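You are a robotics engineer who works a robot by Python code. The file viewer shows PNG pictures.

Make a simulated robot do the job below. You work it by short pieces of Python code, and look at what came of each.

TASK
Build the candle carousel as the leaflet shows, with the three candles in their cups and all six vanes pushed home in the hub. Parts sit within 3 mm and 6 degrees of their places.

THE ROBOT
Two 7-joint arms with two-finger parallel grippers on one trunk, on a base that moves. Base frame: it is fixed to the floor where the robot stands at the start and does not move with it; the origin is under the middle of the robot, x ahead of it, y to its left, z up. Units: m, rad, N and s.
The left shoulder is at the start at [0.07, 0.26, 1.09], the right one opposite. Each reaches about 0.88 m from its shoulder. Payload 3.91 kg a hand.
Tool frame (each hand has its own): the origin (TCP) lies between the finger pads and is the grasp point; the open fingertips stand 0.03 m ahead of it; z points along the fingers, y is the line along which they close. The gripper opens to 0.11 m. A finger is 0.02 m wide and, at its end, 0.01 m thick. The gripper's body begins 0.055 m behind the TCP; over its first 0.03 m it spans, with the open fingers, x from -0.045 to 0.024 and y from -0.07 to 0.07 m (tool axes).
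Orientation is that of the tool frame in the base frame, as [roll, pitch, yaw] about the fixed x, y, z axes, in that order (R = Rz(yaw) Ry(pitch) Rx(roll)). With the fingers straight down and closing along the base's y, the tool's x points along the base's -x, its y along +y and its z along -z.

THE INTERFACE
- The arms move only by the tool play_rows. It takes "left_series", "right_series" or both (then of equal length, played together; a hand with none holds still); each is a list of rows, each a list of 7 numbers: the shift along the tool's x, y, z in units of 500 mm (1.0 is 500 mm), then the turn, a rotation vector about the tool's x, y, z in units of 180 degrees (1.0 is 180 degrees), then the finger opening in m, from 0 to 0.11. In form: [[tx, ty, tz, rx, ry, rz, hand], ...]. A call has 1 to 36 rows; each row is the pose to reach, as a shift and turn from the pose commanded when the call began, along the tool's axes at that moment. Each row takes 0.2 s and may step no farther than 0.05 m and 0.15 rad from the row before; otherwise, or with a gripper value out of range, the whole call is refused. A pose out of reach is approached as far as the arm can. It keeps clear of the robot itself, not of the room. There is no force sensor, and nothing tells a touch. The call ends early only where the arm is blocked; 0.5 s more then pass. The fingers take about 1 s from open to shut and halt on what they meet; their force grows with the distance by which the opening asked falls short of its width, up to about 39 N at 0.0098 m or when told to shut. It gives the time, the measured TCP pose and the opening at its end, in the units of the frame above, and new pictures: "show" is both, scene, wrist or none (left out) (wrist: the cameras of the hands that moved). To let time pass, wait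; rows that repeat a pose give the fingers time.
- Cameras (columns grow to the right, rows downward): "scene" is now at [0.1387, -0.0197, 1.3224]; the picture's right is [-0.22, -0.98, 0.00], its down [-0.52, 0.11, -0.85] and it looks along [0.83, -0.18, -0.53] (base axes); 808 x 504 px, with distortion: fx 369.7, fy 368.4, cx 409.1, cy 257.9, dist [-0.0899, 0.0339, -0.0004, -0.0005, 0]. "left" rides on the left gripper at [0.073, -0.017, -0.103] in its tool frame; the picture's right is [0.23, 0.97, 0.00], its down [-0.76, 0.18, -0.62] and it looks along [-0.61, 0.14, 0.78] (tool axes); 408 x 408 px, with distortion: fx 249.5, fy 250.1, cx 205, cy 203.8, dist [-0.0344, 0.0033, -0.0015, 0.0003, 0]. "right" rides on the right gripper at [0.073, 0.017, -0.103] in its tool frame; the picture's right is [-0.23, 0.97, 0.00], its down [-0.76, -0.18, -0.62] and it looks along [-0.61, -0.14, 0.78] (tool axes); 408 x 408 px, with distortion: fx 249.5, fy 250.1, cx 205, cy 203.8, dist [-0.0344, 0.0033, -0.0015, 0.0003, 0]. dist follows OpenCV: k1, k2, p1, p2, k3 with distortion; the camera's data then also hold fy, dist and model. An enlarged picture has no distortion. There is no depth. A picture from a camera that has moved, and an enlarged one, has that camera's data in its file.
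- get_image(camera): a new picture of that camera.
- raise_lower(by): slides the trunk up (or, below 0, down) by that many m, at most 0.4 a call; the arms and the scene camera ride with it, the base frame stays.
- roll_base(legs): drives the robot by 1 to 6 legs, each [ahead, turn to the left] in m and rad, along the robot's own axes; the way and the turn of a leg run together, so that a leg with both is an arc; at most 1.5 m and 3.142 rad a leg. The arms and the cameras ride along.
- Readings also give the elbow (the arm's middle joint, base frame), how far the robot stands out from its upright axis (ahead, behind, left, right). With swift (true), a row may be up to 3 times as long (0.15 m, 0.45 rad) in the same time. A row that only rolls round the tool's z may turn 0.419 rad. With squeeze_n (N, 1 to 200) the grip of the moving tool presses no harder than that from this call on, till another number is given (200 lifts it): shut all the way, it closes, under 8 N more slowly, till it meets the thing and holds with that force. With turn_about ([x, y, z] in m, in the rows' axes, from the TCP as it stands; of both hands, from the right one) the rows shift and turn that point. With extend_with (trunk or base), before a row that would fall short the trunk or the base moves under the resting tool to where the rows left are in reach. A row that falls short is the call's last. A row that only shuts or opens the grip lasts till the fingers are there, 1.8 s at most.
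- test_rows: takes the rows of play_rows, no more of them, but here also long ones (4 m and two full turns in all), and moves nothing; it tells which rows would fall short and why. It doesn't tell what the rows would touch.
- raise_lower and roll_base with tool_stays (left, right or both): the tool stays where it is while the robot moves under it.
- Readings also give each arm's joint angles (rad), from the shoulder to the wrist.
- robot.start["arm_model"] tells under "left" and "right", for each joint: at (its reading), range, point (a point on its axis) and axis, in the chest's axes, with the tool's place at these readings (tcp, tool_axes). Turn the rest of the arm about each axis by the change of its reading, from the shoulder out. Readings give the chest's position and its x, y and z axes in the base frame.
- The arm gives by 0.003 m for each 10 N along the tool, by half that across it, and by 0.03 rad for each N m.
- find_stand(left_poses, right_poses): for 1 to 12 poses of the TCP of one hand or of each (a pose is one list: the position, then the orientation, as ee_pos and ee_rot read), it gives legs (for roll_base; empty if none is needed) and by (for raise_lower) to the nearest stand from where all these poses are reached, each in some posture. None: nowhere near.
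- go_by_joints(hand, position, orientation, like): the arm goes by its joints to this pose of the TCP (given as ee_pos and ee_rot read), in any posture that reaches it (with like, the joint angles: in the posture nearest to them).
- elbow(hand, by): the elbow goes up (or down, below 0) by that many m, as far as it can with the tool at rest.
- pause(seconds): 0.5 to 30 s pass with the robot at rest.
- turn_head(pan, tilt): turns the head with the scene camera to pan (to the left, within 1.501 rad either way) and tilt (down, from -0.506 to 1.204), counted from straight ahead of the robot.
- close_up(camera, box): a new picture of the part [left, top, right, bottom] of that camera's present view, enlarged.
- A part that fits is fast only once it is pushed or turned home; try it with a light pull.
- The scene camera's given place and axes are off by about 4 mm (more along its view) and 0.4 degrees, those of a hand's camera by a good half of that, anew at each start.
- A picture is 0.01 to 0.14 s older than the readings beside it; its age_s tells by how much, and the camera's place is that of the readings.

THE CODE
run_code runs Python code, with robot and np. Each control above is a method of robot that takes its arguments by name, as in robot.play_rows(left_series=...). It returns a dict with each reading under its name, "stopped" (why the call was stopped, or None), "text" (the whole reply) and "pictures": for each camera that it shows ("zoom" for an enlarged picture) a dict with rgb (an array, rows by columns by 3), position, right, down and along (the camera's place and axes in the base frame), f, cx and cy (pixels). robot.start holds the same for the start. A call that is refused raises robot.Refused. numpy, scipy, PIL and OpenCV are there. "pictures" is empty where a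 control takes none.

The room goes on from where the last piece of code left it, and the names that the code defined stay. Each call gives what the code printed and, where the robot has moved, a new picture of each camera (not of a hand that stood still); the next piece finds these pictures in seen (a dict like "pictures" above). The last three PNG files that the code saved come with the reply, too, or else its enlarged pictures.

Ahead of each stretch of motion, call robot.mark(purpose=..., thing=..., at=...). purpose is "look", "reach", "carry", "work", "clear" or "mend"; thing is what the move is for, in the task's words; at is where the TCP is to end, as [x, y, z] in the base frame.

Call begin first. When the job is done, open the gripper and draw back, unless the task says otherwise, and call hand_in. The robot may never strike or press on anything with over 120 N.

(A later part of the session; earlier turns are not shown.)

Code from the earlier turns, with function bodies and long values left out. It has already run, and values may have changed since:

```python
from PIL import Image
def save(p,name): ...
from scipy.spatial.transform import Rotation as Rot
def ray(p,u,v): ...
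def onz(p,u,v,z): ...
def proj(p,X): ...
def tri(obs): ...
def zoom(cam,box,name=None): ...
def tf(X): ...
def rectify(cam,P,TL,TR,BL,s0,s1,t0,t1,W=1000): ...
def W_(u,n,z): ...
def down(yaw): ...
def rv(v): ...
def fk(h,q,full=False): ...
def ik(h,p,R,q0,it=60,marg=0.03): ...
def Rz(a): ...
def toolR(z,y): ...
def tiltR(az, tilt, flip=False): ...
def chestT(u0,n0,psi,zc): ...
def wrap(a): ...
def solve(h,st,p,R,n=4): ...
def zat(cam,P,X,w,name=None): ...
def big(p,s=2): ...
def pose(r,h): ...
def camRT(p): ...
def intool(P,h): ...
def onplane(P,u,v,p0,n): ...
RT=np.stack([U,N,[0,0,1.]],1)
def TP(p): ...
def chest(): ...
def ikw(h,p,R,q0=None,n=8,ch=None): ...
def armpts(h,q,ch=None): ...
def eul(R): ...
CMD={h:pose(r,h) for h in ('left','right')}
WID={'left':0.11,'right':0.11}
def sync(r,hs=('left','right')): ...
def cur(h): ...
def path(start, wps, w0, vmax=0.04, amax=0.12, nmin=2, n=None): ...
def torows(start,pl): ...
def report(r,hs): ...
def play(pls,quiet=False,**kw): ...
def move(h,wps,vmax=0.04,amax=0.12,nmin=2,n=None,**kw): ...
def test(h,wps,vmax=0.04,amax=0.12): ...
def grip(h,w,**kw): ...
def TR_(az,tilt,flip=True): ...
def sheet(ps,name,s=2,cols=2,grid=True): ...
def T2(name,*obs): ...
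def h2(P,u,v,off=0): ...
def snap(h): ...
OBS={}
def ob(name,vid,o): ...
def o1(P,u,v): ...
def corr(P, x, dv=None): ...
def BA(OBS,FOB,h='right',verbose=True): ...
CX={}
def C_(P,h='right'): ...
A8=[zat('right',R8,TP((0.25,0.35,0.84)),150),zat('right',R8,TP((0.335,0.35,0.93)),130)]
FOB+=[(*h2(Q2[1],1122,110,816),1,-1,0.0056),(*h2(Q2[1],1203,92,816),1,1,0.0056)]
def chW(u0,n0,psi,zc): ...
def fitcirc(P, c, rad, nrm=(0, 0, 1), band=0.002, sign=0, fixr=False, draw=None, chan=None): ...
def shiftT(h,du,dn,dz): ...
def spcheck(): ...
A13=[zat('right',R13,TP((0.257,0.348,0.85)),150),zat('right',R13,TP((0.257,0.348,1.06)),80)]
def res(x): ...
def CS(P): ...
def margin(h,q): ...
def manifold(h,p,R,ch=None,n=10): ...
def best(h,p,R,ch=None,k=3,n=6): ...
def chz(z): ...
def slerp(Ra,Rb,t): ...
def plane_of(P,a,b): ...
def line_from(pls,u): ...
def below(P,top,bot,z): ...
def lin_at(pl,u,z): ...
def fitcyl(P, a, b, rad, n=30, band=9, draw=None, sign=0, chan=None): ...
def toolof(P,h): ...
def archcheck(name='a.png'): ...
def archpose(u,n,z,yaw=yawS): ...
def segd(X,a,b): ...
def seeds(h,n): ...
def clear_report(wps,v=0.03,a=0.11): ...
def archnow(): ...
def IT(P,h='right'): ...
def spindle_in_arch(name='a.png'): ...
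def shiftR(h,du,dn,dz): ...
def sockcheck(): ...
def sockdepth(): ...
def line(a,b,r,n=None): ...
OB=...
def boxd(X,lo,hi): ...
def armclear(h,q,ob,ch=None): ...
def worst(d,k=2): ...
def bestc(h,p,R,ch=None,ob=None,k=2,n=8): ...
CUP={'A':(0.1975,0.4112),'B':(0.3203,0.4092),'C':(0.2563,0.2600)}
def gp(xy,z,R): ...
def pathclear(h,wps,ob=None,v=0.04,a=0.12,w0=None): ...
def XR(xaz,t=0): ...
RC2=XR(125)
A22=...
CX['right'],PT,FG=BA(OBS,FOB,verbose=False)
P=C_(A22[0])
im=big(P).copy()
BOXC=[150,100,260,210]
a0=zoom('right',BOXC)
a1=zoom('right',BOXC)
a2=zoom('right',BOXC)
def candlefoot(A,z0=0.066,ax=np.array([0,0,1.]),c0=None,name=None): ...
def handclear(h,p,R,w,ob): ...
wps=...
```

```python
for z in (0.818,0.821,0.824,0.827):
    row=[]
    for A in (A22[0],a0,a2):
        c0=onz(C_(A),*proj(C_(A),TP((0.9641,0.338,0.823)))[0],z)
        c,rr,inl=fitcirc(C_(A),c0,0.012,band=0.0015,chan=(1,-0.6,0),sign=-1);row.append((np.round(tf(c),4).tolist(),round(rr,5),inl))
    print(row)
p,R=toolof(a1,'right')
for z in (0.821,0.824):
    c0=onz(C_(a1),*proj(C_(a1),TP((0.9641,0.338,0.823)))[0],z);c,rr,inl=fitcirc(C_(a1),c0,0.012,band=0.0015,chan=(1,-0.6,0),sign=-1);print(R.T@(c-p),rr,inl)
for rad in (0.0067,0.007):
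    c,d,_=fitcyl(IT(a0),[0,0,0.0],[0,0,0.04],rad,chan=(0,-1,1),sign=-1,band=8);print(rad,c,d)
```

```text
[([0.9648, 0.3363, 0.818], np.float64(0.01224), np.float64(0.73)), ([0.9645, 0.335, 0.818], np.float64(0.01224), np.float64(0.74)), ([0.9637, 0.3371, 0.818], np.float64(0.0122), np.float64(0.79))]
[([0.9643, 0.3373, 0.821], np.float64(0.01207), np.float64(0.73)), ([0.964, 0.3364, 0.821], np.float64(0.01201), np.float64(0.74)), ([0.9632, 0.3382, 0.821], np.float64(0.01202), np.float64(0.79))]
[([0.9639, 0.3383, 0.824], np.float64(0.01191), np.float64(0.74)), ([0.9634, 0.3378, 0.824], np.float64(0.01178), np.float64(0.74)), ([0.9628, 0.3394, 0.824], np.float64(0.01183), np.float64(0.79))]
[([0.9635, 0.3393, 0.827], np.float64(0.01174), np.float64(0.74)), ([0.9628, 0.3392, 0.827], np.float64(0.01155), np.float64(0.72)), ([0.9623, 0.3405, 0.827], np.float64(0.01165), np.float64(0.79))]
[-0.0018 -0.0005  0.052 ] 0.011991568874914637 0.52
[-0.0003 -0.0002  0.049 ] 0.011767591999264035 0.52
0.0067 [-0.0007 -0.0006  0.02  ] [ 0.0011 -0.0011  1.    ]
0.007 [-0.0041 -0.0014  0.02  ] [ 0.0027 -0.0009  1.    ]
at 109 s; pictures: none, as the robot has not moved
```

```python
foot=np.array([-0.0016,0.0002,0.0615]);RCp=XR(243)
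def over(xy,z,R): return TP((*xy,z))-R@foot
wps=[(TP((0.90,0.335,0.955)),XR(135)),(TP((0.60,0.30,0.955)),XR(205)),(TP((0.42,0.272,0.93)),XR(245)),(TP((0.31,0.263,0.919)),XR(245)),(over(CUP['C'],0.851,RCp),RCp)]
r=move('right',wps,vmax=0.035)
def cupcheck(xy,box=BOXC,zc=0.8375,rad=0.0105,name='a.png',ax=np.array([0,0,1.])):
    A=zoom('right',box);P=IT(A);p,R=toolof(A,'right');im=big(P).copy();up=R.T@[0,0,1.]
    c,rr,inl=fitcirc(P,R.T@(TP((*xy,zc))-p),rad,nrm=up,band=0.002,draw=im)
    f,_,i2=fitcirc(P,foot,0.0067,nrm=ax,band=0.0015,chan=(0,-1,1),sign=-1,fixr=True,draw=im)
    d=RT.T@R@(c-f);print('cup',tf(p+R@c),'r',round(rr,5),inl,'foot',f,i2,'cup-foot mm',np.round(d*1e3,1))
    Image.fromarray(np.hstack([im,big(zoom('right',[0,0,408,408]))])).save(name);return d,A
d,A23=cupcheck(CUP['C']);print(armpts('right',np.array(r['right_joint angles'])))
```

```text
["right joints allow a turn about the tool's z of: [5.411, -0.524]"]
right t=114.7 tcp [0.2564 0.2619 0.9094] err mm [ 0.6  3.4 -3.1] deg [0.09 0.06 0.07] w 0.0124 q [ 1.59  0.92 -1.89  1.79 -1.26 -0.06 -2.44] chest z 1.2545 stopped None
cup [0.2563 0.2595 0.8375] r 0.01029 0.32 foot [-0.0013  0.0003  0.0615] 0.52 cup-foot mm [ 1.1 -0.6 -9.9]
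[[ 0.5143 -0.0895  1.2545]
 [ 0.4768  0.2883  1.2487]
 [ 0.255   0.2648  1.1773]
 [ 0.2559  0.2606  1.0999]
 [ 0.2556  0.2608  0.9099]]
at 115 s; pictures: scene, right, a.png
```

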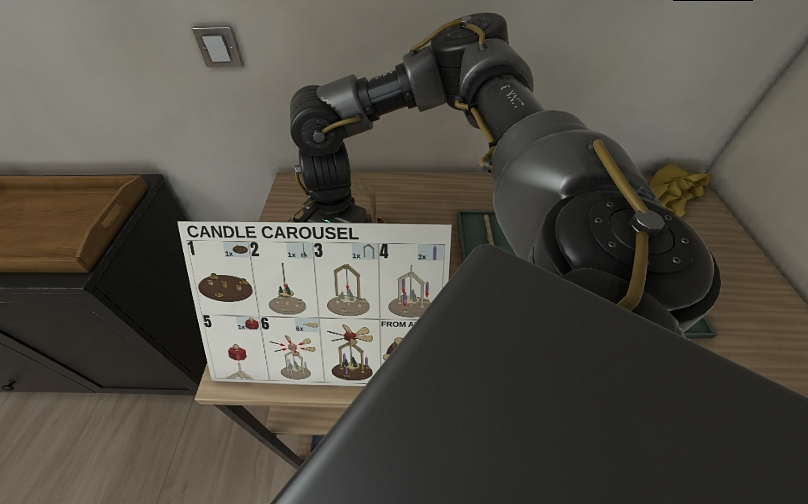

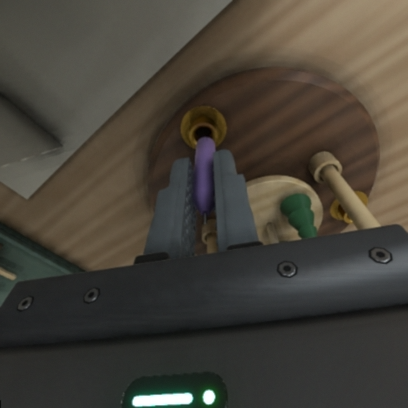

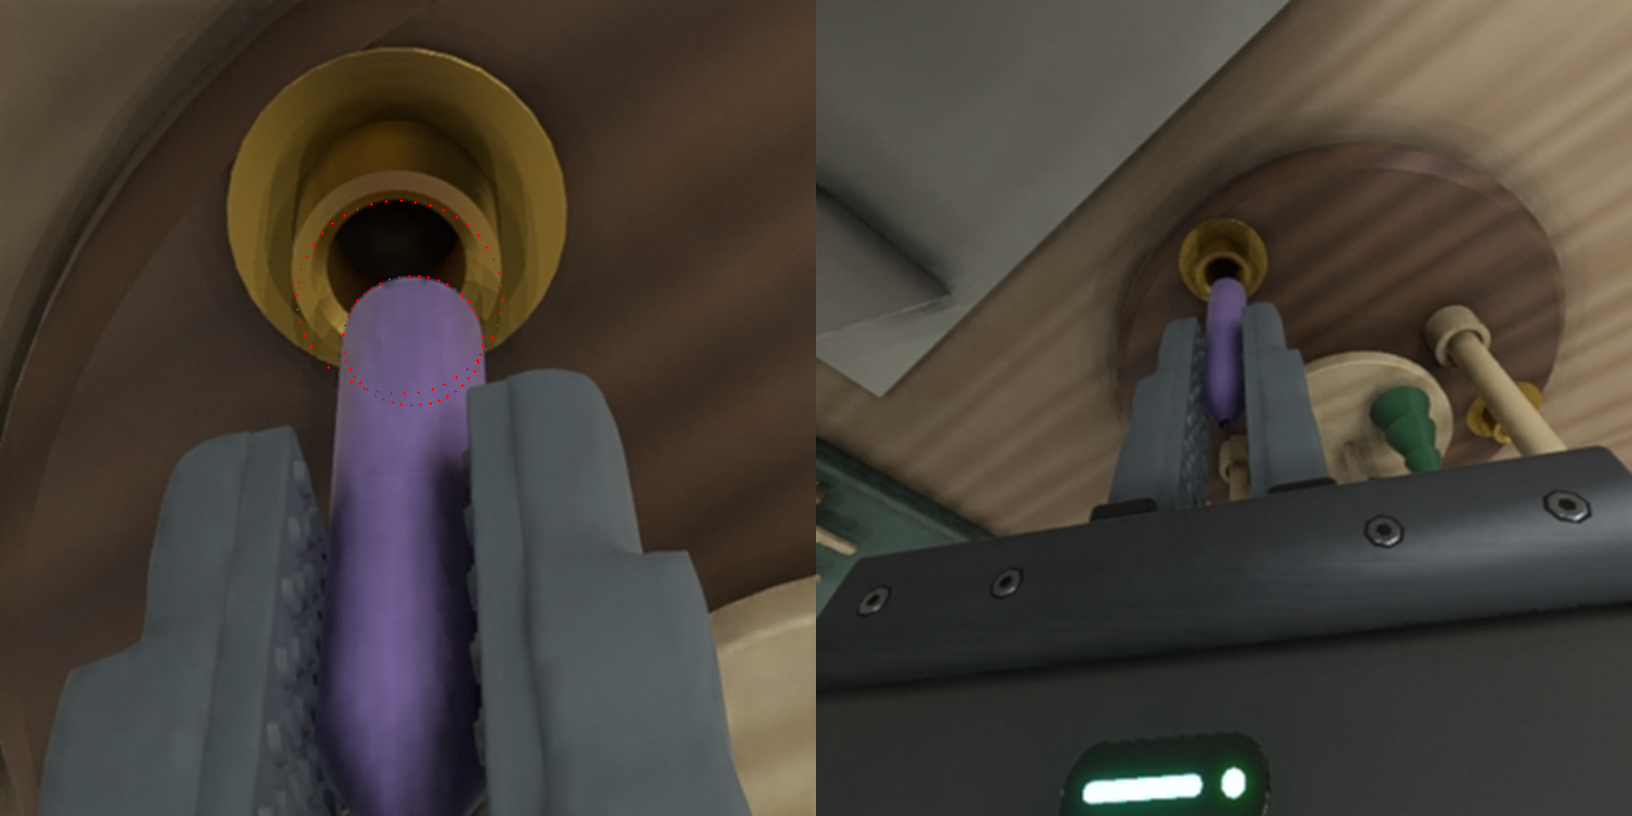

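```python
def cupcheck(xy,box=BOXC,name='a.png',ax=np.array([0,0,1.]),A=None,zpan=0.8235,ztop=0.8365):
    A=A or zoom('right',box);P=IT(A);p,R=toolof(A,'right');im=big(P).copy();up=R.T@[0,0,1.]
    c0,r0,i0=fitcirc(P,R.T@(TP((*xy,zpan))-p),0.018,nrm=up,band=0.004,chan=(0.6,1,-1.2),sign=-1)
    c0,r0,i0=fitcirc(P,c0,r0,nrm=up,band=0.0015,chan=(0.6,1,-1.2),sign=-1,draw=im)
    c,rr,inl=fitcirc(P,c0+up*(ztop-zpan),0.0105,nrm=up,band=0.0009,sign=-1,draw=im)
    f,_,i2=fitcirc(P,foot,0.0067,nrm=ax,band=0.0015,chan=(0,-1,1),sign=-1,fixr=True,draw=im)
    d=RT.T@R@(c-f);print('pan',tf(p+R@c0),round(r0,5),i0,'rim',tf(p+R@c),round(rr,5),inl,'foot',f,i2,'\n rim-foot mm',np.round(d*1e3,1),'pan-foot',np.round(RT.T@R@(c0-f)*1e3,1))
    Image.fromarray(np.hstack([im,big(zoom('right',[0,0,408,408]))])).save(name);return d,A
d,_=cupcheck(CUP['C'],A=A23)
for A in (A13[0],A8[0]):
    P=C_(A)
    for k in 'AC': print(k,[(np.round(tf(x[0]),4).tolist(),round(x[1],5),x[2]) for x in [fitcirc(P,TP((*CUP[k],0.8235)),0.018,band=0.003,chan=(0.6,1,-1.2),sign=-1)]])
```

```text
pan [0.2548 0.2574 0.8235] 0.01788 0.86 rim [0.255  0.2574 0.8365] 0.01045 0.72 foot [-0.0013  0.0003  0.0615] 0.52 
 rim-foot mm [ -0.2  -2.7 -10.9] pan-foot [ -0.3  -2.8 -23.9]
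A [([0.1957, 0.4095, 0.8235], np.float64(0.01796), np.float64(0.98))]
C [([0.2556, 0.2589, 0.8235], np.float64(0.01797), np.float64(0.67))]
A [([0.1968, 0.4113, 0.8235], np.float64(0.01796), np.float64(0.97))]
C [([0.2565, 0.2604, 0.8235], np.float64(0.01799), np.float64(0.81))]
at 115 s; pictures: a.png
```

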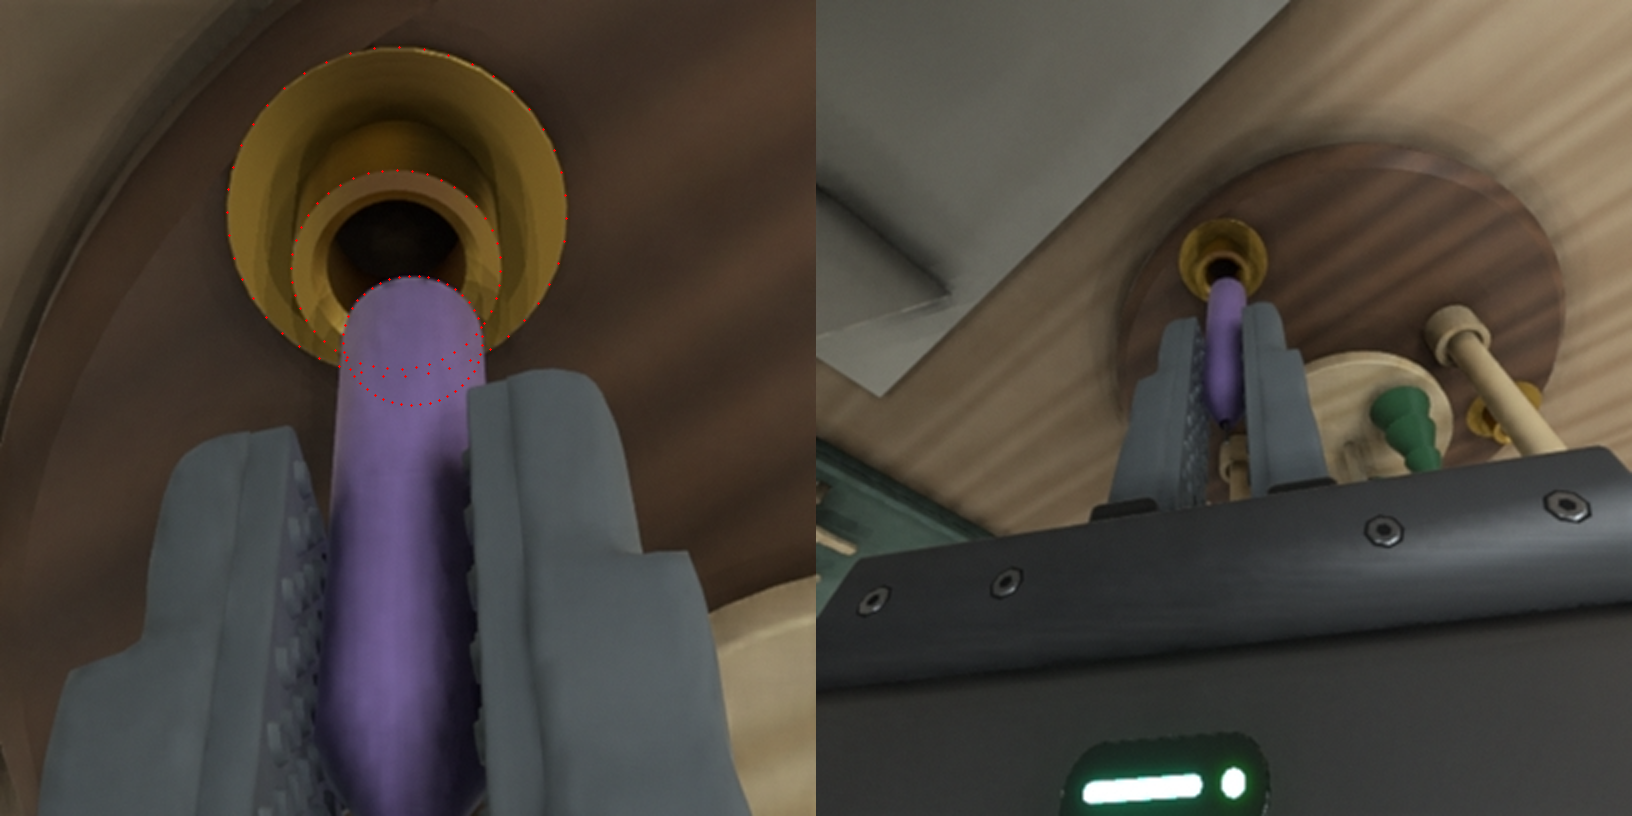

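```python
r=move('right',[shiftR('right',0,-0.0023,-0.006)],n=3)
d,A=cupcheck((0.2552,0.258),zpan=0.8225,ztop=0.8355)
```

```text
["right joints allow a turn about the tool's z of: [5.411, -0.524]"]
right t=115.6 tcp [0.2567 0.258  0.9054] err mm [ 1.   1.9 -1.1] deg [0.09 0.06 0.07] w 0.0124 q [ 1.58  0.92 -1.9   1.79 -1.25 -0.07 -2.44] chest z 1.2545 stopped None
pan [0.2572 0.2564 0.8225] 0.0179 0.82 rim [0.2573 0.2566 0.8355] 0.01049 0.67 foot [-0.0013  0.0002  0.0615] 0.53 
 rim-foot mm [ 0.  -0.5 -6.5] pan-foot [ -0.1  -0.6 -19.5]
at 116 s; pictures: scene, right, a.png
```

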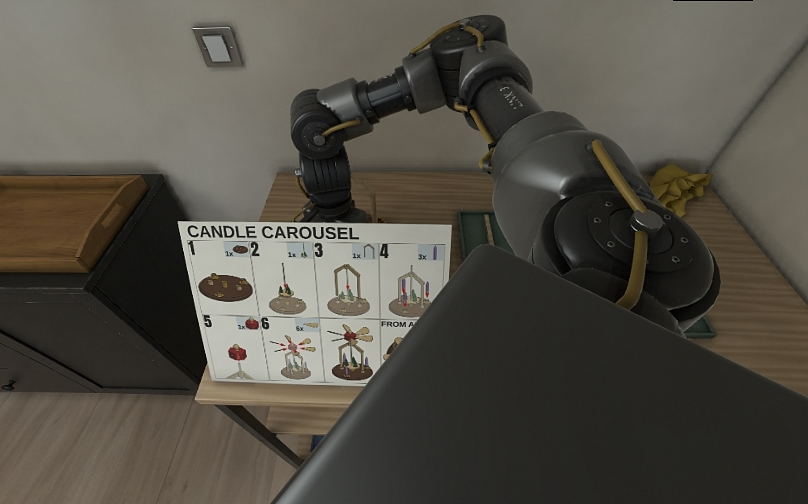

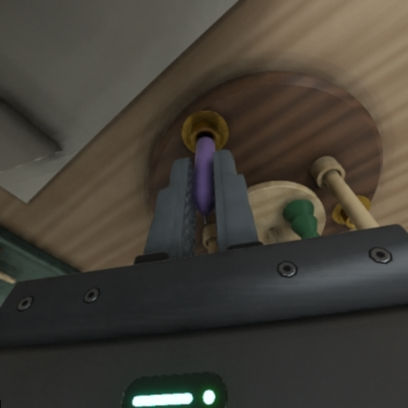

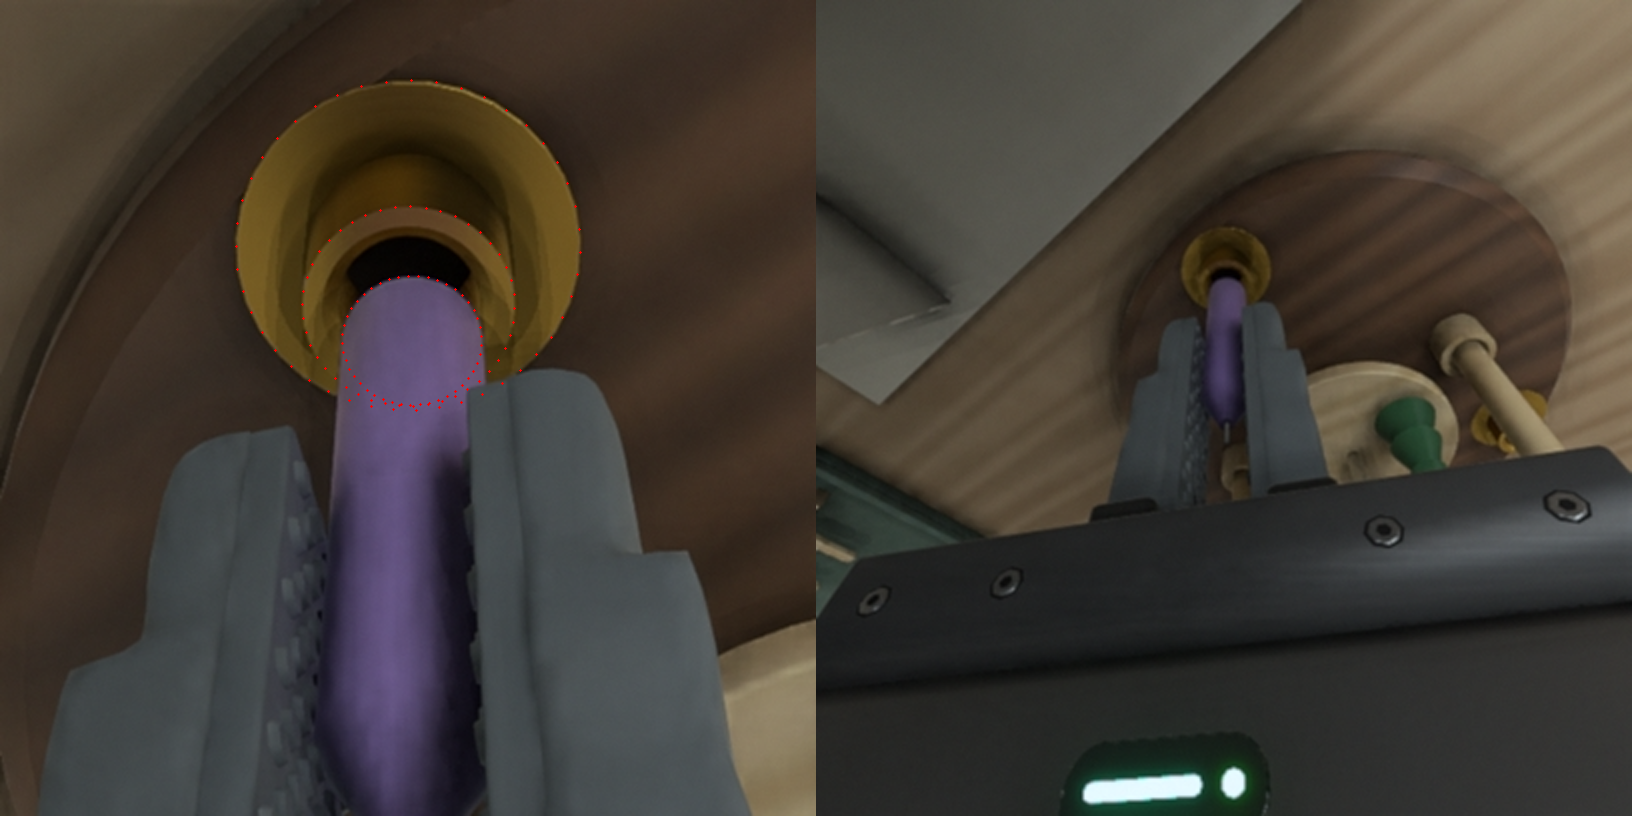

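```python
robot.mark(purpose='work',thing='candle',at=list(shiftT('right',0,0,-0.021)))
r=move('right',[shiftR('right',0,0,-0.021)],n=6)
d,A=cupcheck((0.2562,0.2575),zpan=0.8225,ztop=0.8355)
```

```text
["right joints allow a turn about the tool's z of: [5.411, -0.524]"]
right t=117.1 tcp [0.2556 0.2574 0.8851] err mm [-0.2  1.2 -0.4] deg [0.25 0.11 0.07] w 0.0124 q [ 1.53  0.91 -1.9   1.76 -1.22 -0.09 -2.46] chest z 1.2558 stopped None
pan [0.256  0.258  0.8225] 0.01794 0.66 rim [0.2562 0.2582 0.8355] 0.01053 0.49 foot [-0.0032 -0.0002  0.0615] 0.24 
 rim-foot mm [-1.  -1.1 12.2] pan-foot [-1.2 -1.3 -0.8]
at 117 s; pictures: scene, right, a.png
```

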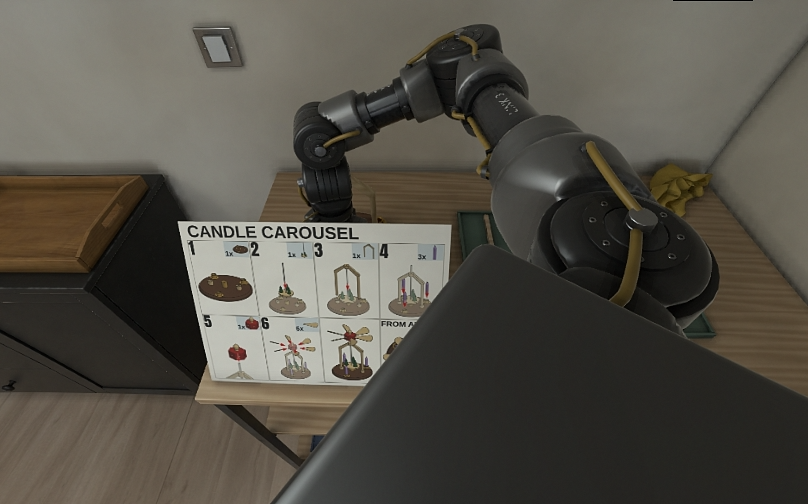

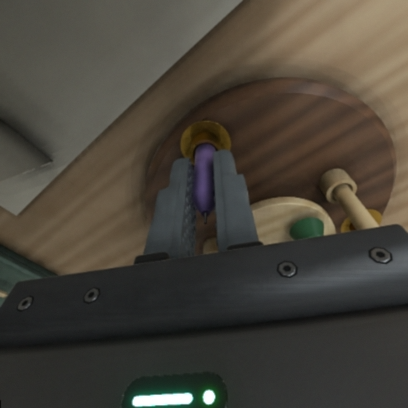

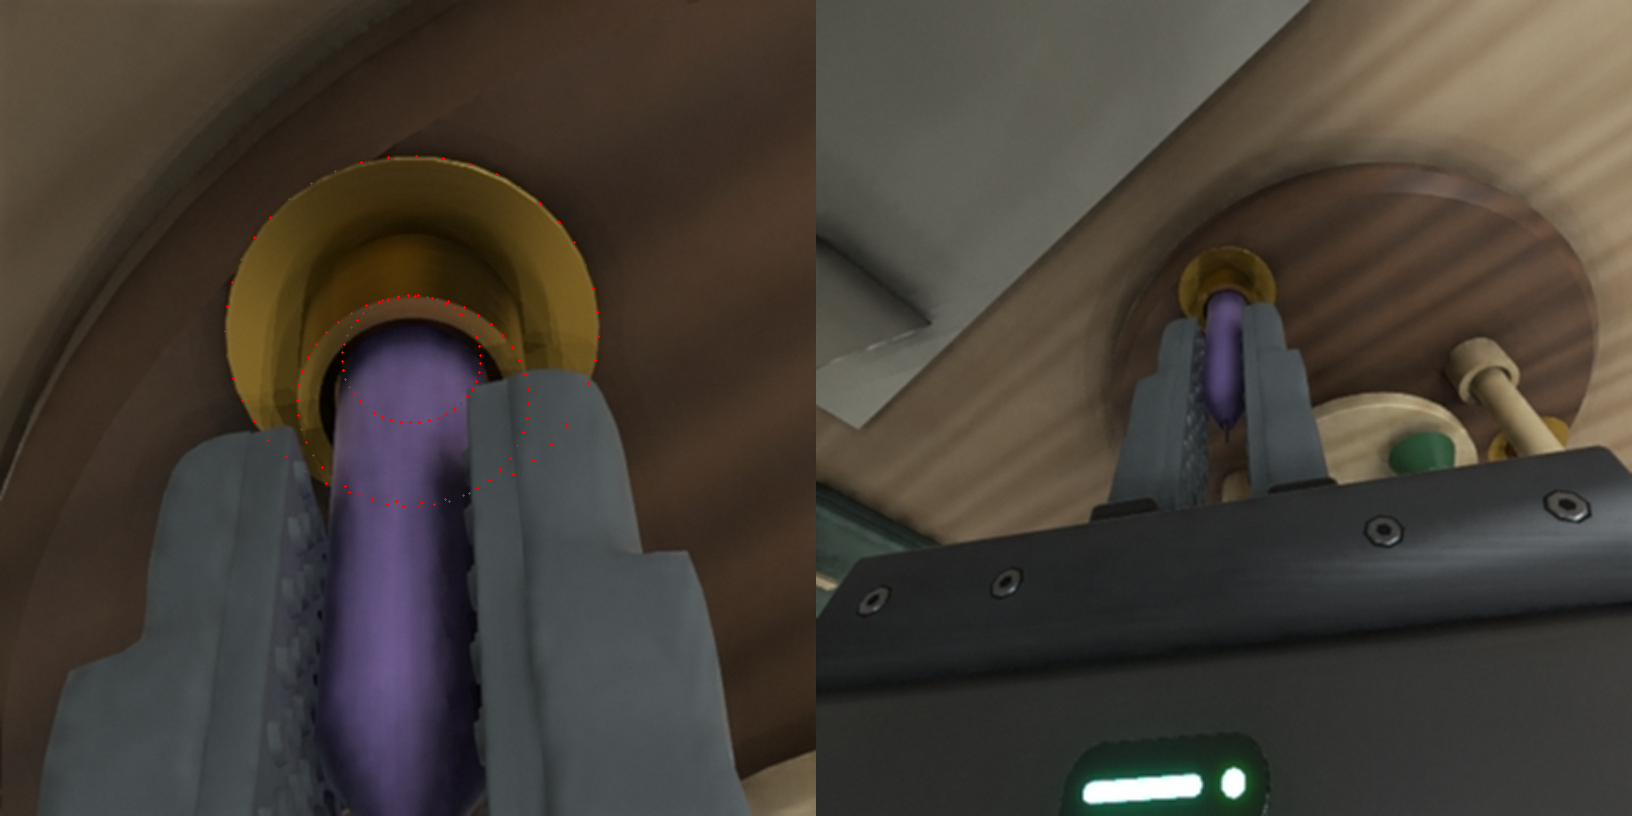

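```python
r=move('right',[shiftR('right',0,0,-0.005)],n=3)
d,A=cupcheck((0.2562,0.2575),zpan=0.8225,ztop=0.8355)
```

```text
["right joints allow a turn about the tool's z of: [5.411, -0.524]"]
right t=117.9 tcp [0.2555 0.257  0.8849] err mm [-0.3  0.8  4.4] deg [0.35 0.05 0.07] w 0.0124 q [ 1.53  0.91 -1.9   1.76 -1.22 -0.1  -2.46] chest z 1.2547 stopped None
pan [0.2555 0.2575 0.8225] 0.01789 0.66 rim [0.2557 0.2576 0.8355] 0.01045 0.48 foot [-0.0033 -0.0004  0.0615] 0.32 
 rim-foot mm [-1.3 -1.5 12.8] pan-foot [-1.4 -1.6 -0.2]
at 118 s; pictures: scene, a.png
```

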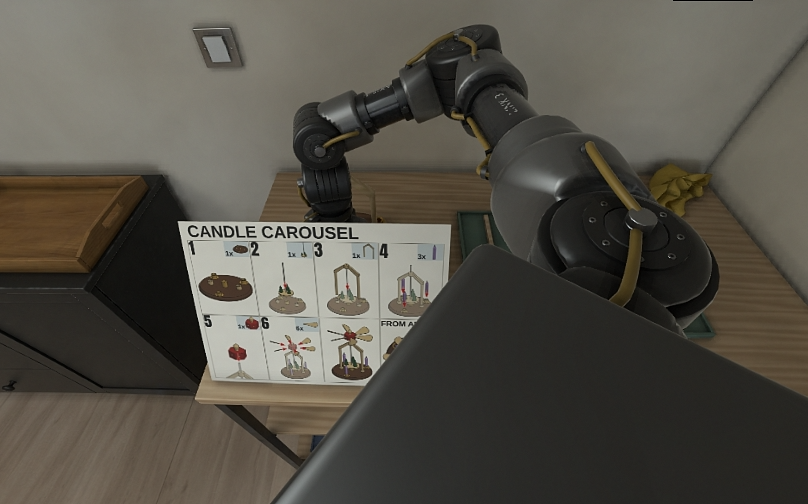

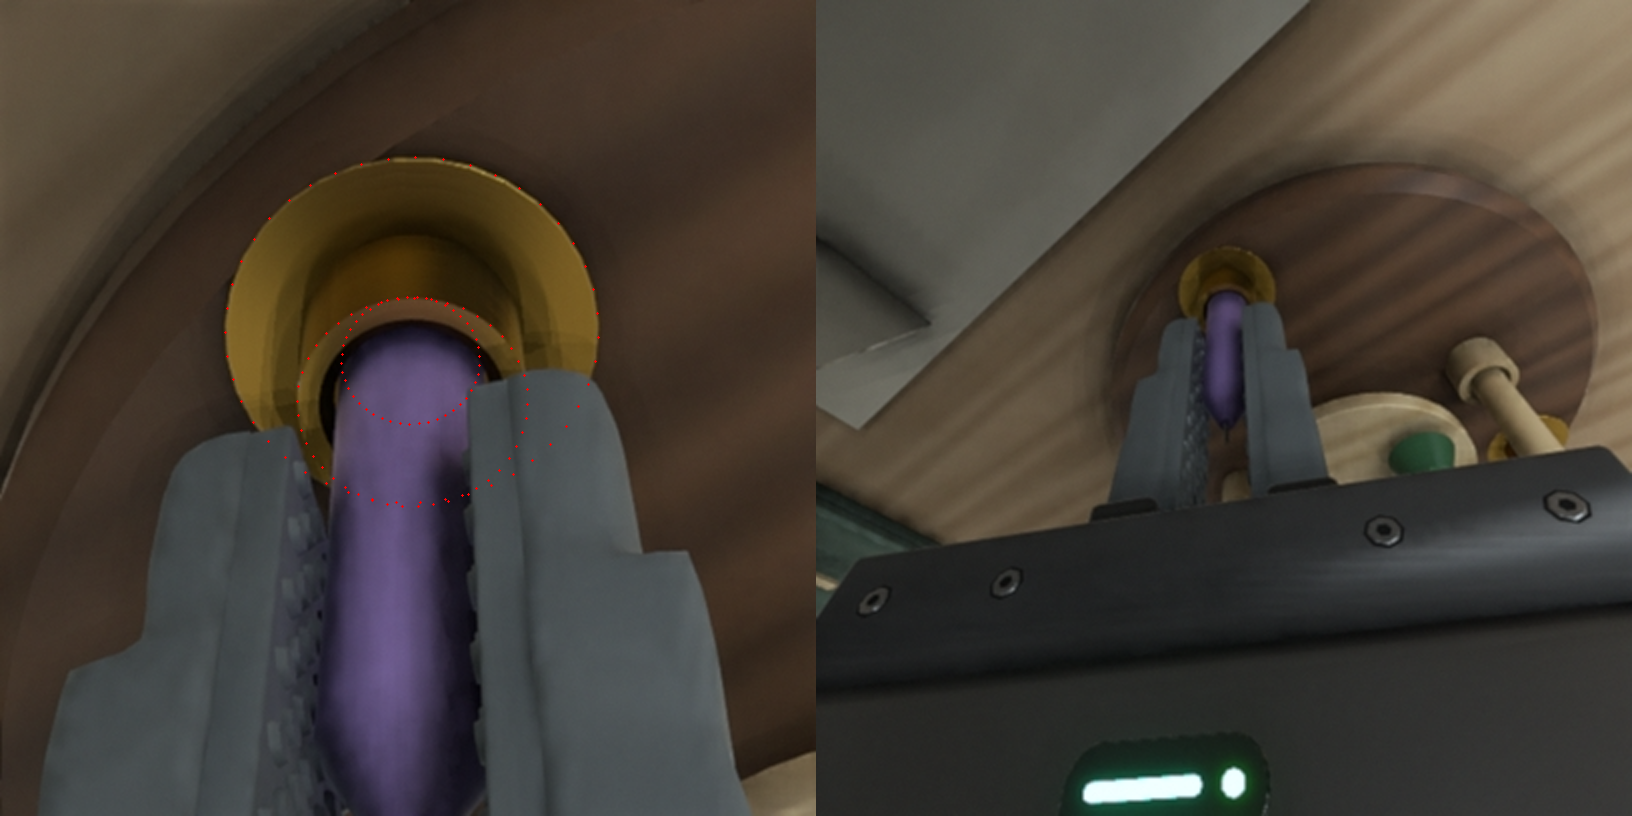

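```python
OB['candC']=np.vstack([line((0.2562,0.258,0.83),(0.2562,0.258,0.885),0.007),line((0.2562,0.258,0.89),(0.2562,0.258,0.903),0.002)])
CAN={k:tuple(tf(PT['w%d'%k])[:2]) for k in (1,2,3)}
pc,Rc_=CMD['right'];p1=shiftT('right',0,0,0.0045)
RC1=XR(50,10)
def gp(xy,z,R): return TP((*xy,z))-0.012*R[:,2]
pre=gp(CAN[1],0.863,RC1)+[0,0,0.06]
wps=[(p1+[0,0,0.025],XR(242),0.034),(TP((0.262,0.259,0.937)),XR(238)),(TP((0.31,0.258,0.94)),XR(240)),(TP((0.44,0.275,0.95)),XR(232)),(TP((0.70,0.28,0.975)),XR(140,4)),(pre,RC1,0.04)]
sv=CMD['right'];CMD['right']=(p1,Rc_)
for p,R,w in path(CMD['right'],wps,0.03,0.02,0.1)[:14]: print(tf(p),worst(handclear('right',p,R,w,OB),3))
CMD['right']=sv
test('right',wps+[(pre-[0,0,0.06],RC1)])
```

```text
[0.2558 0.2562 0.8919] candC/fing 8 arch/body 26 leaflet/cam 28
[0.2558 0.2562 0.9085] candC/fing 9 leaflet/cam 21 arch/body 26
[0.2588 0.2576 0.931 ] candC/fing 13 leaflet/cam 15 arch/body 23
[0.2676 0.2597 0.938 ] candC/fing 9 leaflet/cam 15 arch/body 20
[0.2883 0.2586 0.9391] candC/fing 7 leaflet/cam 14 arch/body 21
[0.3108 0.258  0.9401] leaflet/cam 13 arch/body 20 candC/fing 21
[0.3303 0.2596 0.9414] leaflet/cam 15 arch/body 19 spindle/body 35
[0.3502 0.2621 0.9429] leaflet/cam 19 arch/body 20 spindle/body 49
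[0.3701 0.2651 0.9444] leaflet/cam 23 arch/body 27 spindle/body 65
[0.3898 0.2683 0.9459] leaflet/cam 28 arch/body 36 spindle/body 79
[0.4091 0.2713 0.9474] leaflet/cam 32 arch/body 48 spindle/body 93
[0.4278 0.2738 0.949 ] leaflet/cam 37 arch/body 61 spindle/body 107
[0.4456 0.2754 0.9505] leaflet/cam 42 arch/body 72 spindle/body 122
[0.4628 0.2767 0.9521] leaflet/cam 50 arch/body 84 spindle/body 138
right hand would fall short: row 9, 10, 11, 12, 13, 14, 15, 16, 17, 18, 19, 20, 21, 22, 23, 24, 25, 26, 27, 28, 29, 30, 31, 32, 33, 34, 35, 36 (row 9: joint 5 at its end (1 is at the shoulder); short by 0.012 m and 0.052 rad; another posture of the arm reaches the last pose; with extend_with the robot looks for a place from which the rows are in reach)
at 118 s; pictures: scene
```

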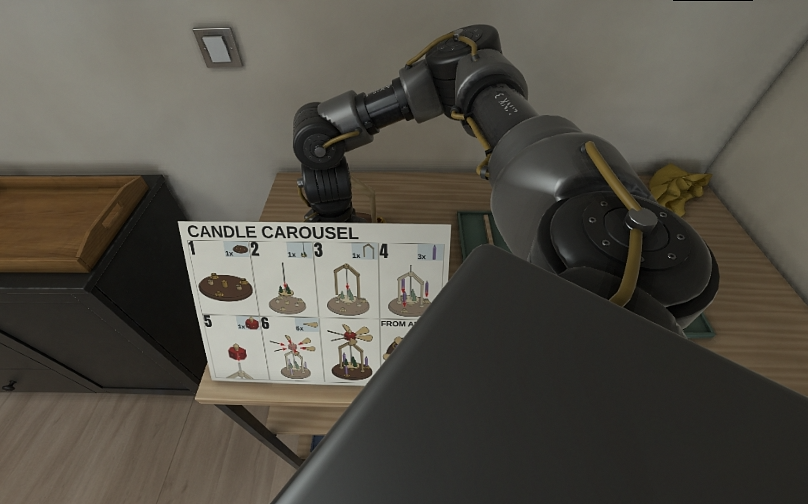

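```python
def testok(h,wps,v=0.04,a=0.12):
    pl=path(CMD[h],wps,WID[h],v,a);k=int(np.ceil(len(pl)/36));pl=pl[::-1][::k][::-1]
    t=robot.test_rows(**{h+'_series':torows(CMD[h],pl)})['text']
    if t.startswith('every'): return True
    import re
    i=int(re.findall(r'row (\d+)',t)[0]);print('  short at',tf(pl[i-1][0]),len(pl),t[t.find('('):][:110]);return False
head=wps[:3]
cands={'a':head+[(TP((0.41,0.285,0.94)),XR(235)),(TP((0.52,0.36,0.94)),XR(200)),(TP((0.75,0.33,0.96)),XR(120,4)),(pre,RC1,0.04)],
'b':head+[(TP((0.41,0.285,0.935)),XR(235,2)),(TP((0.52,0.35,0.92)),XR(205,10)),(TP((0.75,0.33,0.95)),XR(130,4)),(pre,RC1,0.04)],
'c':head+[(TP((0.41,0.29,0.94)),XR(235)),(TP((0.52,0.40,0.93)),XR(200)),(TP((0.75,0.36,0.96)),XR(120,4)),(pre,RC1,0.04)]}
for k,w in cands.items(): print(k,testok('right',w+[(pre-[0,0,0.06],RC1)]))
```

```text
short at [0.9539 0.2729 0.9434] 36 (row 32: joint 1, 7 at its end (1 is at the shoulder); short by 0.007 m and 2.775 rad; another posture of the 
a False
  short at [0.9564 0.2723 0.9397] 36 (row 32: joint 1, 7 at its end (1 is at the shoulder); short by 0.005 m and 2.775 rad; another posture of the 
b False
  short at [0.9538 0.2746 0.9434] 36 (row 32: joint 1, 7 at its end (1 is at the shoulder); short by 0.007 m and 2.775 rad; another posture of the 
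c False
at 118 s; pictures: scene
```

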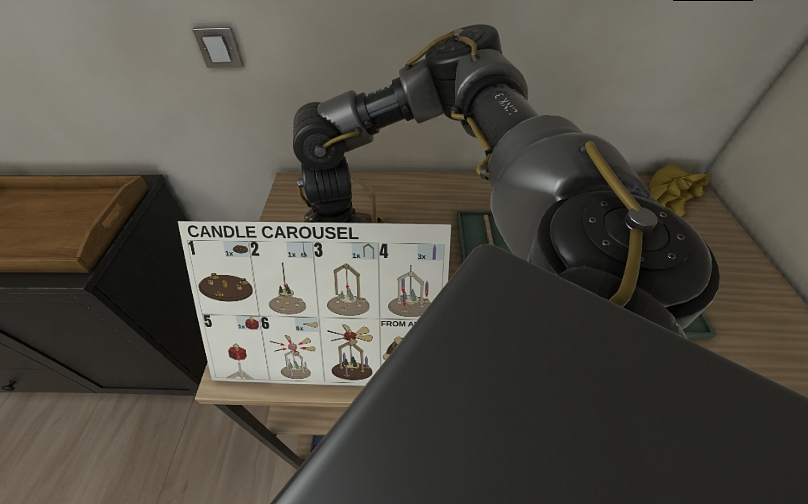

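```python
def torows(start,pl):
    p0,R0_=start;rows=[];prev=np.zeros(3)
    for p,R,w in pl:
        v=Rot.from_matrix(R0_.T@R).as_rotvec();a=np.linalg.norm(v)
        if a>1e-6:
            v2=v*(a-2*np.pi)/a
            if np.linalg.norm(v2-prev)<np.linalg.norm(v-prev): v=v2
        prev=v;rows.append([*map(float,R0_.T@(p-p0)/0.5),*map(float,v/np.pi),float(np.clip(w,0,0.11))])
    return rows
w=cands['a'];ok=testok('right',w+[(pre-[0,0,0.06],RC1)]);print(ok)
if ok:
    robot.mark(purpose='clear',thing='candle',at=list(w[1][0]))
    r=play({'right':[(p1,Rc_,0.034)]*3+path((p1,Rc_),w[:2],0.034,0.02)})
    A24=[zoom('right',BOXC),zoom('right',[0,0,408,408])];sheet(A24,'a.png')
```

```text
True
["right joints allow a turn about the tool's z of: [5.236, -0.698]"]
right t=119.9 tcp [0.2631 0.2613 0.9357] err mm [ 1.1  2.3 -1.3] deg [0.44 0.17 0.08] w 0.0345 q [ 1.68  0.95 -1.95  1.85 -1.28 -0.02 -2.32] chest z 1.2542 stopped None
at 120 s; pictures: scene, right, a.png
```

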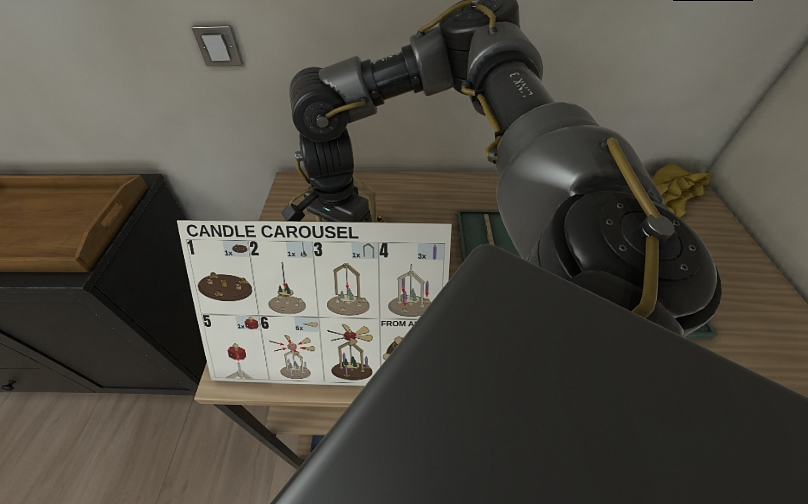

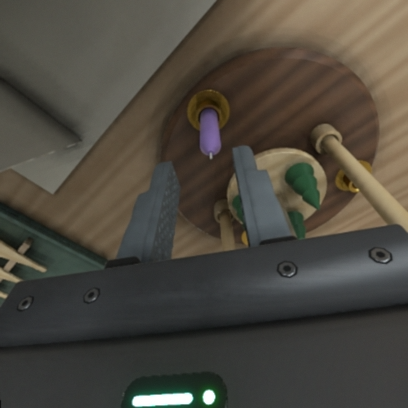

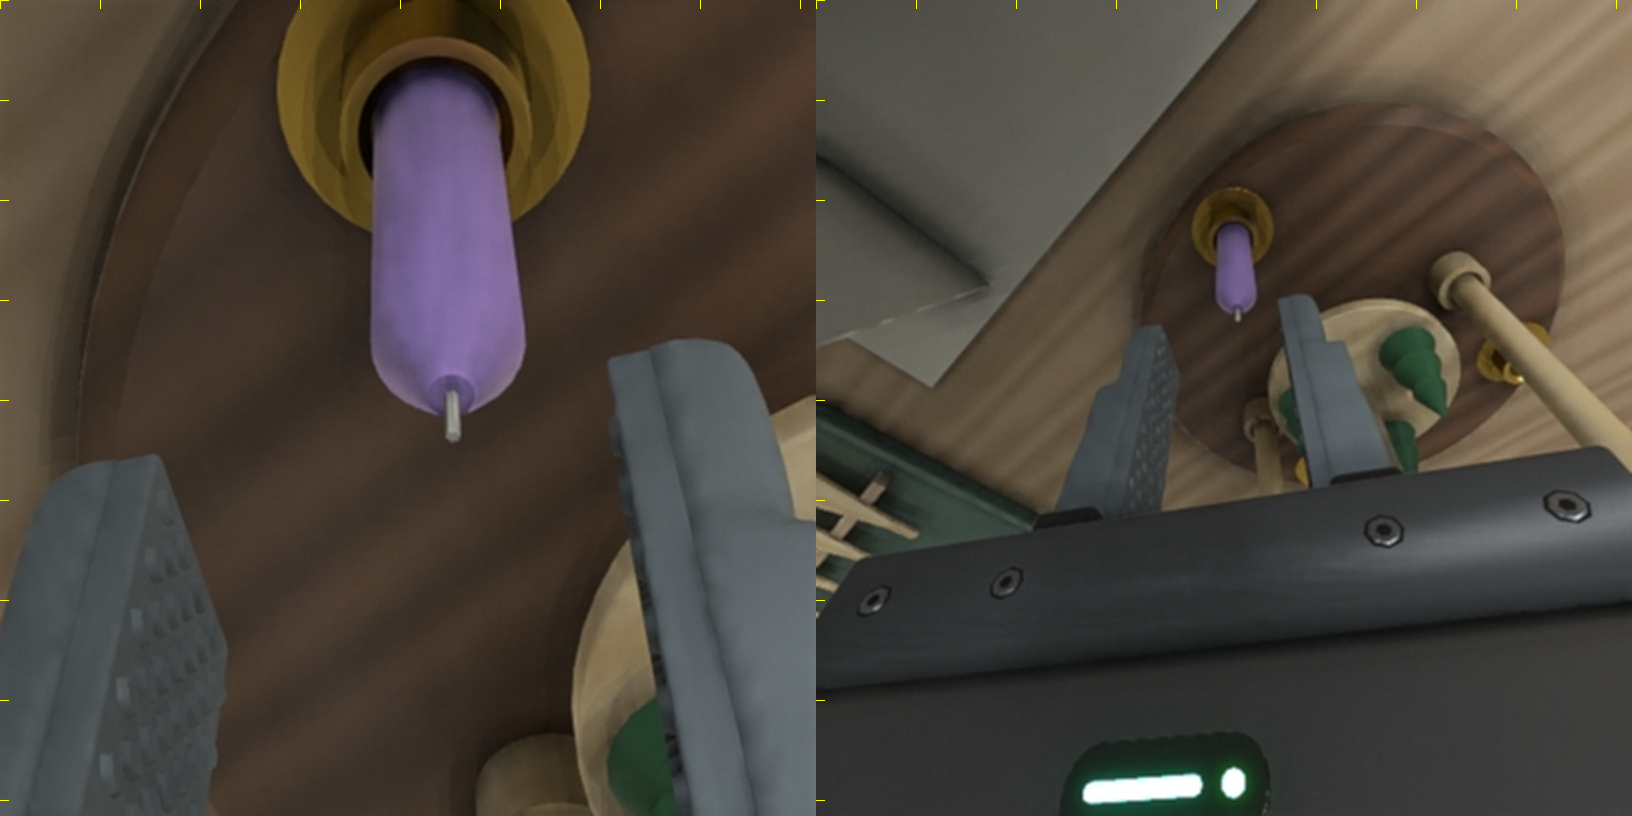

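```python
P=C_(A24[0]);print('wick',tf(onz(*h2(P,453,436),0.9025)),'rim',[(tf(x[0]),x[1:]) for x in [fitcirc(P,TP((0.2562,0.258,0.8355)),0.0105,band=0.0015,sign=-1)]])
w2=[(TP((0.31,0.257,0.942)),XR(240))]+w[3:]
pathclear('right',w2)
if testok('right',w2+[(pre-[0,0,0.06],RC1)]):
    robot.mark(purpose='reach',thing='candle',at=list(pre-[0,0,0.06]))
    r=move('right',w2,vmax=0.035)
    R25=snap('right');A25=[zat('right',R25,TP((*CAN[1],0.86)),130),zoom('right',[0,0,408,408])];sheet(A25,'a.png')
```

```text
wick [0.2575 0.2591 0.9025] rim [(array([0.2571, 0.2586, 0.8355]), (np.float64(0.010565677922773478), np.float64(0.66)))]
clear: [('candC/fing', 7, 0), ('leaflet/cam', 10, 2), ('arch/body', 18, 4), ('trees/fing', 25, 0), ('spindle/body', 30, 2)] of 64
["right joints allow a turn about the tool's z of: [4.363, -3.142]"]
right t=127.3 tcp [0.9637 0.2697 0.9321] err mm [-0.4 -0.  -2.7] deg [ 0.31 -0.22 -0.27] w 0.0399 q [ 1.32  1.98 -2.15  0.8  -1.17  0.7  -1.06] chest z 1.2539 stopped None
at 127 s; pictures: scene, right, a.png
```

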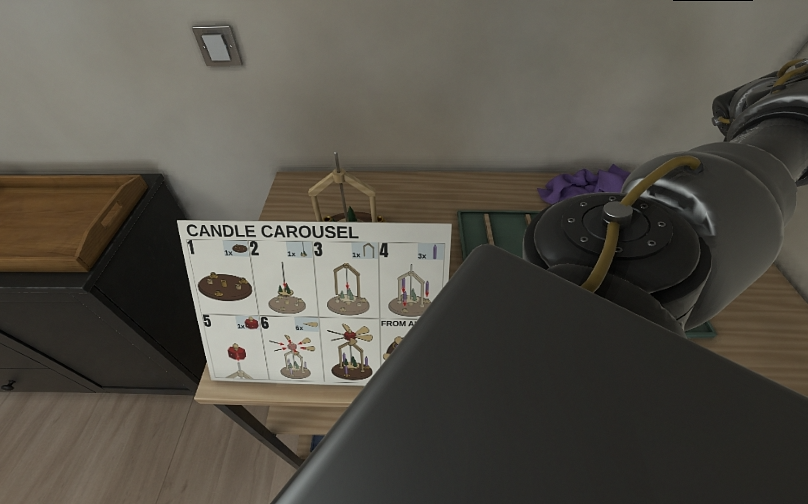

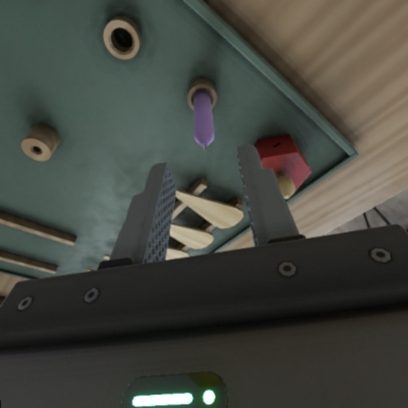

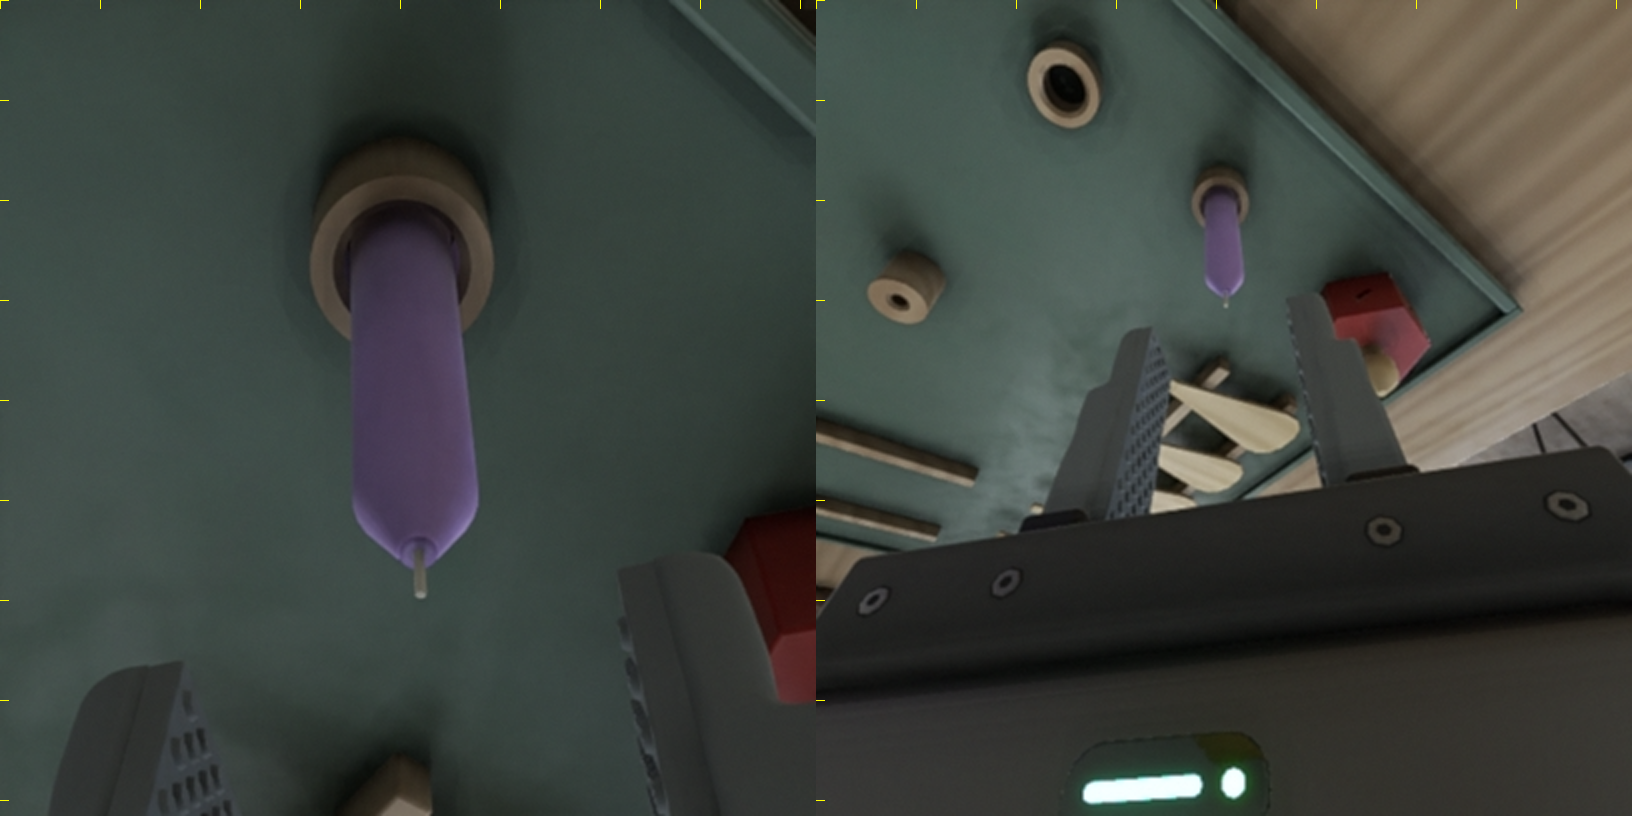

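```python
P=C_(A25[0]);wk=tf(onz(*h2(P,421,595),0.8928));hc=fitcirc(P,TP((*CAN[1],0.821)),0.012,band=0.002,chan=(1,-0.6,0),sign=-1);print(wk,tf(hc[0]),hc[1:])
xy=(wk[:2]+tf(hc[0])[:2])/2
def err(h): return cur(h)[0]-CMD[h][0]
g=gp(xy,0.863,RC1)-err('right')*0.7
r=move('right',[(g+[0,0,0.025],RC1,0.034),(g,RC1,0.028)],vmax=0.018)
BOXC=[150,80,270,200]
a0=zoom('right',BOXC)
r=play({'right':[(*CMD['right'],0.0)]*4})
a1=zoom('right',BOXC)
robot.mark(purpose='carry',thing='candle',at=list(TP((*CUP['A'],0.885))))
r=move('right',[shiftR('right',0,0,0.04)],vmax=0.012)
a2=zoom('right',BOXC);sheet([a0,a1,a2],'a.png',cols=3,s=1.3)
def candle_in_hand(a0,a1,a2,xy):
    p,R=toolof(a1,'right');ax=R.T@[0,0,-1.]
    c,rr,inl=fitcirc(C_(a1),TP((*xy,0.821)),0.012,band=0.002,chan=(1,-0.6,0),sign=-1);hc=R.T@(c-p);print('holder in tool',hc,rr,inl,'axis',ax)
    f,_,i2=fitcirc(IT(a2),hc+ax*0.0085,0.0067,nrm=ax,band=0.002,chan=(0,-1,1),sign=-1,fixr=True);print('foot',f,i2,'expected',hc+ax*0.0085)
    return f,ax
foot,axc=candle_in_hand(a0,a1,a2,xy)
```

```text
[0.9646 0.27   0.8928] [0.9642 0.2696 0.821 ] (np.float64(0.012018324579231228), np.float64(0.8))
["right joints allow a turn about the tool's z of: [4.189, -2.443]"]
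right t=128.9 tcp [0.964  0.2716 0.8778] err mm [-2.   0.2  1.1] deg [ 0.29 -0.06 -0.23] w 0.0276 q [ 1.56  1.92 -2.54  0.71 -0.99  0.78 -0.97] chest z 1.2539 stopped None
["right joints allow a turn about the tool's z of: [4.189, -2.443]"]
right t=130.3 tcp [0.9655 0.2725 0.8749] err mm [-0.5  1.1 -1.8] deg [ 0.21 -0.06 -0.28] w 0.0122 q [ 1.57  1.92 -2.54  0.71 -0.99  0.78 -0.97] chest z 1.2539 stopped None
["right joints allow a turn about the tool's z of: [4.363, -2.967]"]
right t=131.9 tcp [0.9669 0.2733 0.9173] err mm [0.9 1.9 0.6] deg [ 0.37  0.03 -0.19] w 0.0122 q [ 1.39  1.94 -2.28  0.73 -1.13  0.76 -1.06] chest z 1.2513 stopped None
holder in tool [0.0056 0.0012 0.0529] 0.011965873733068365 0.76 axis [ 0.1682 -0.0005  0.9857]
foot [0.008  0.0004 0.0611] 0.57 expected [0.007  0.0012 0.0613]
at 132 s; pictures: scene, right, a.png
```

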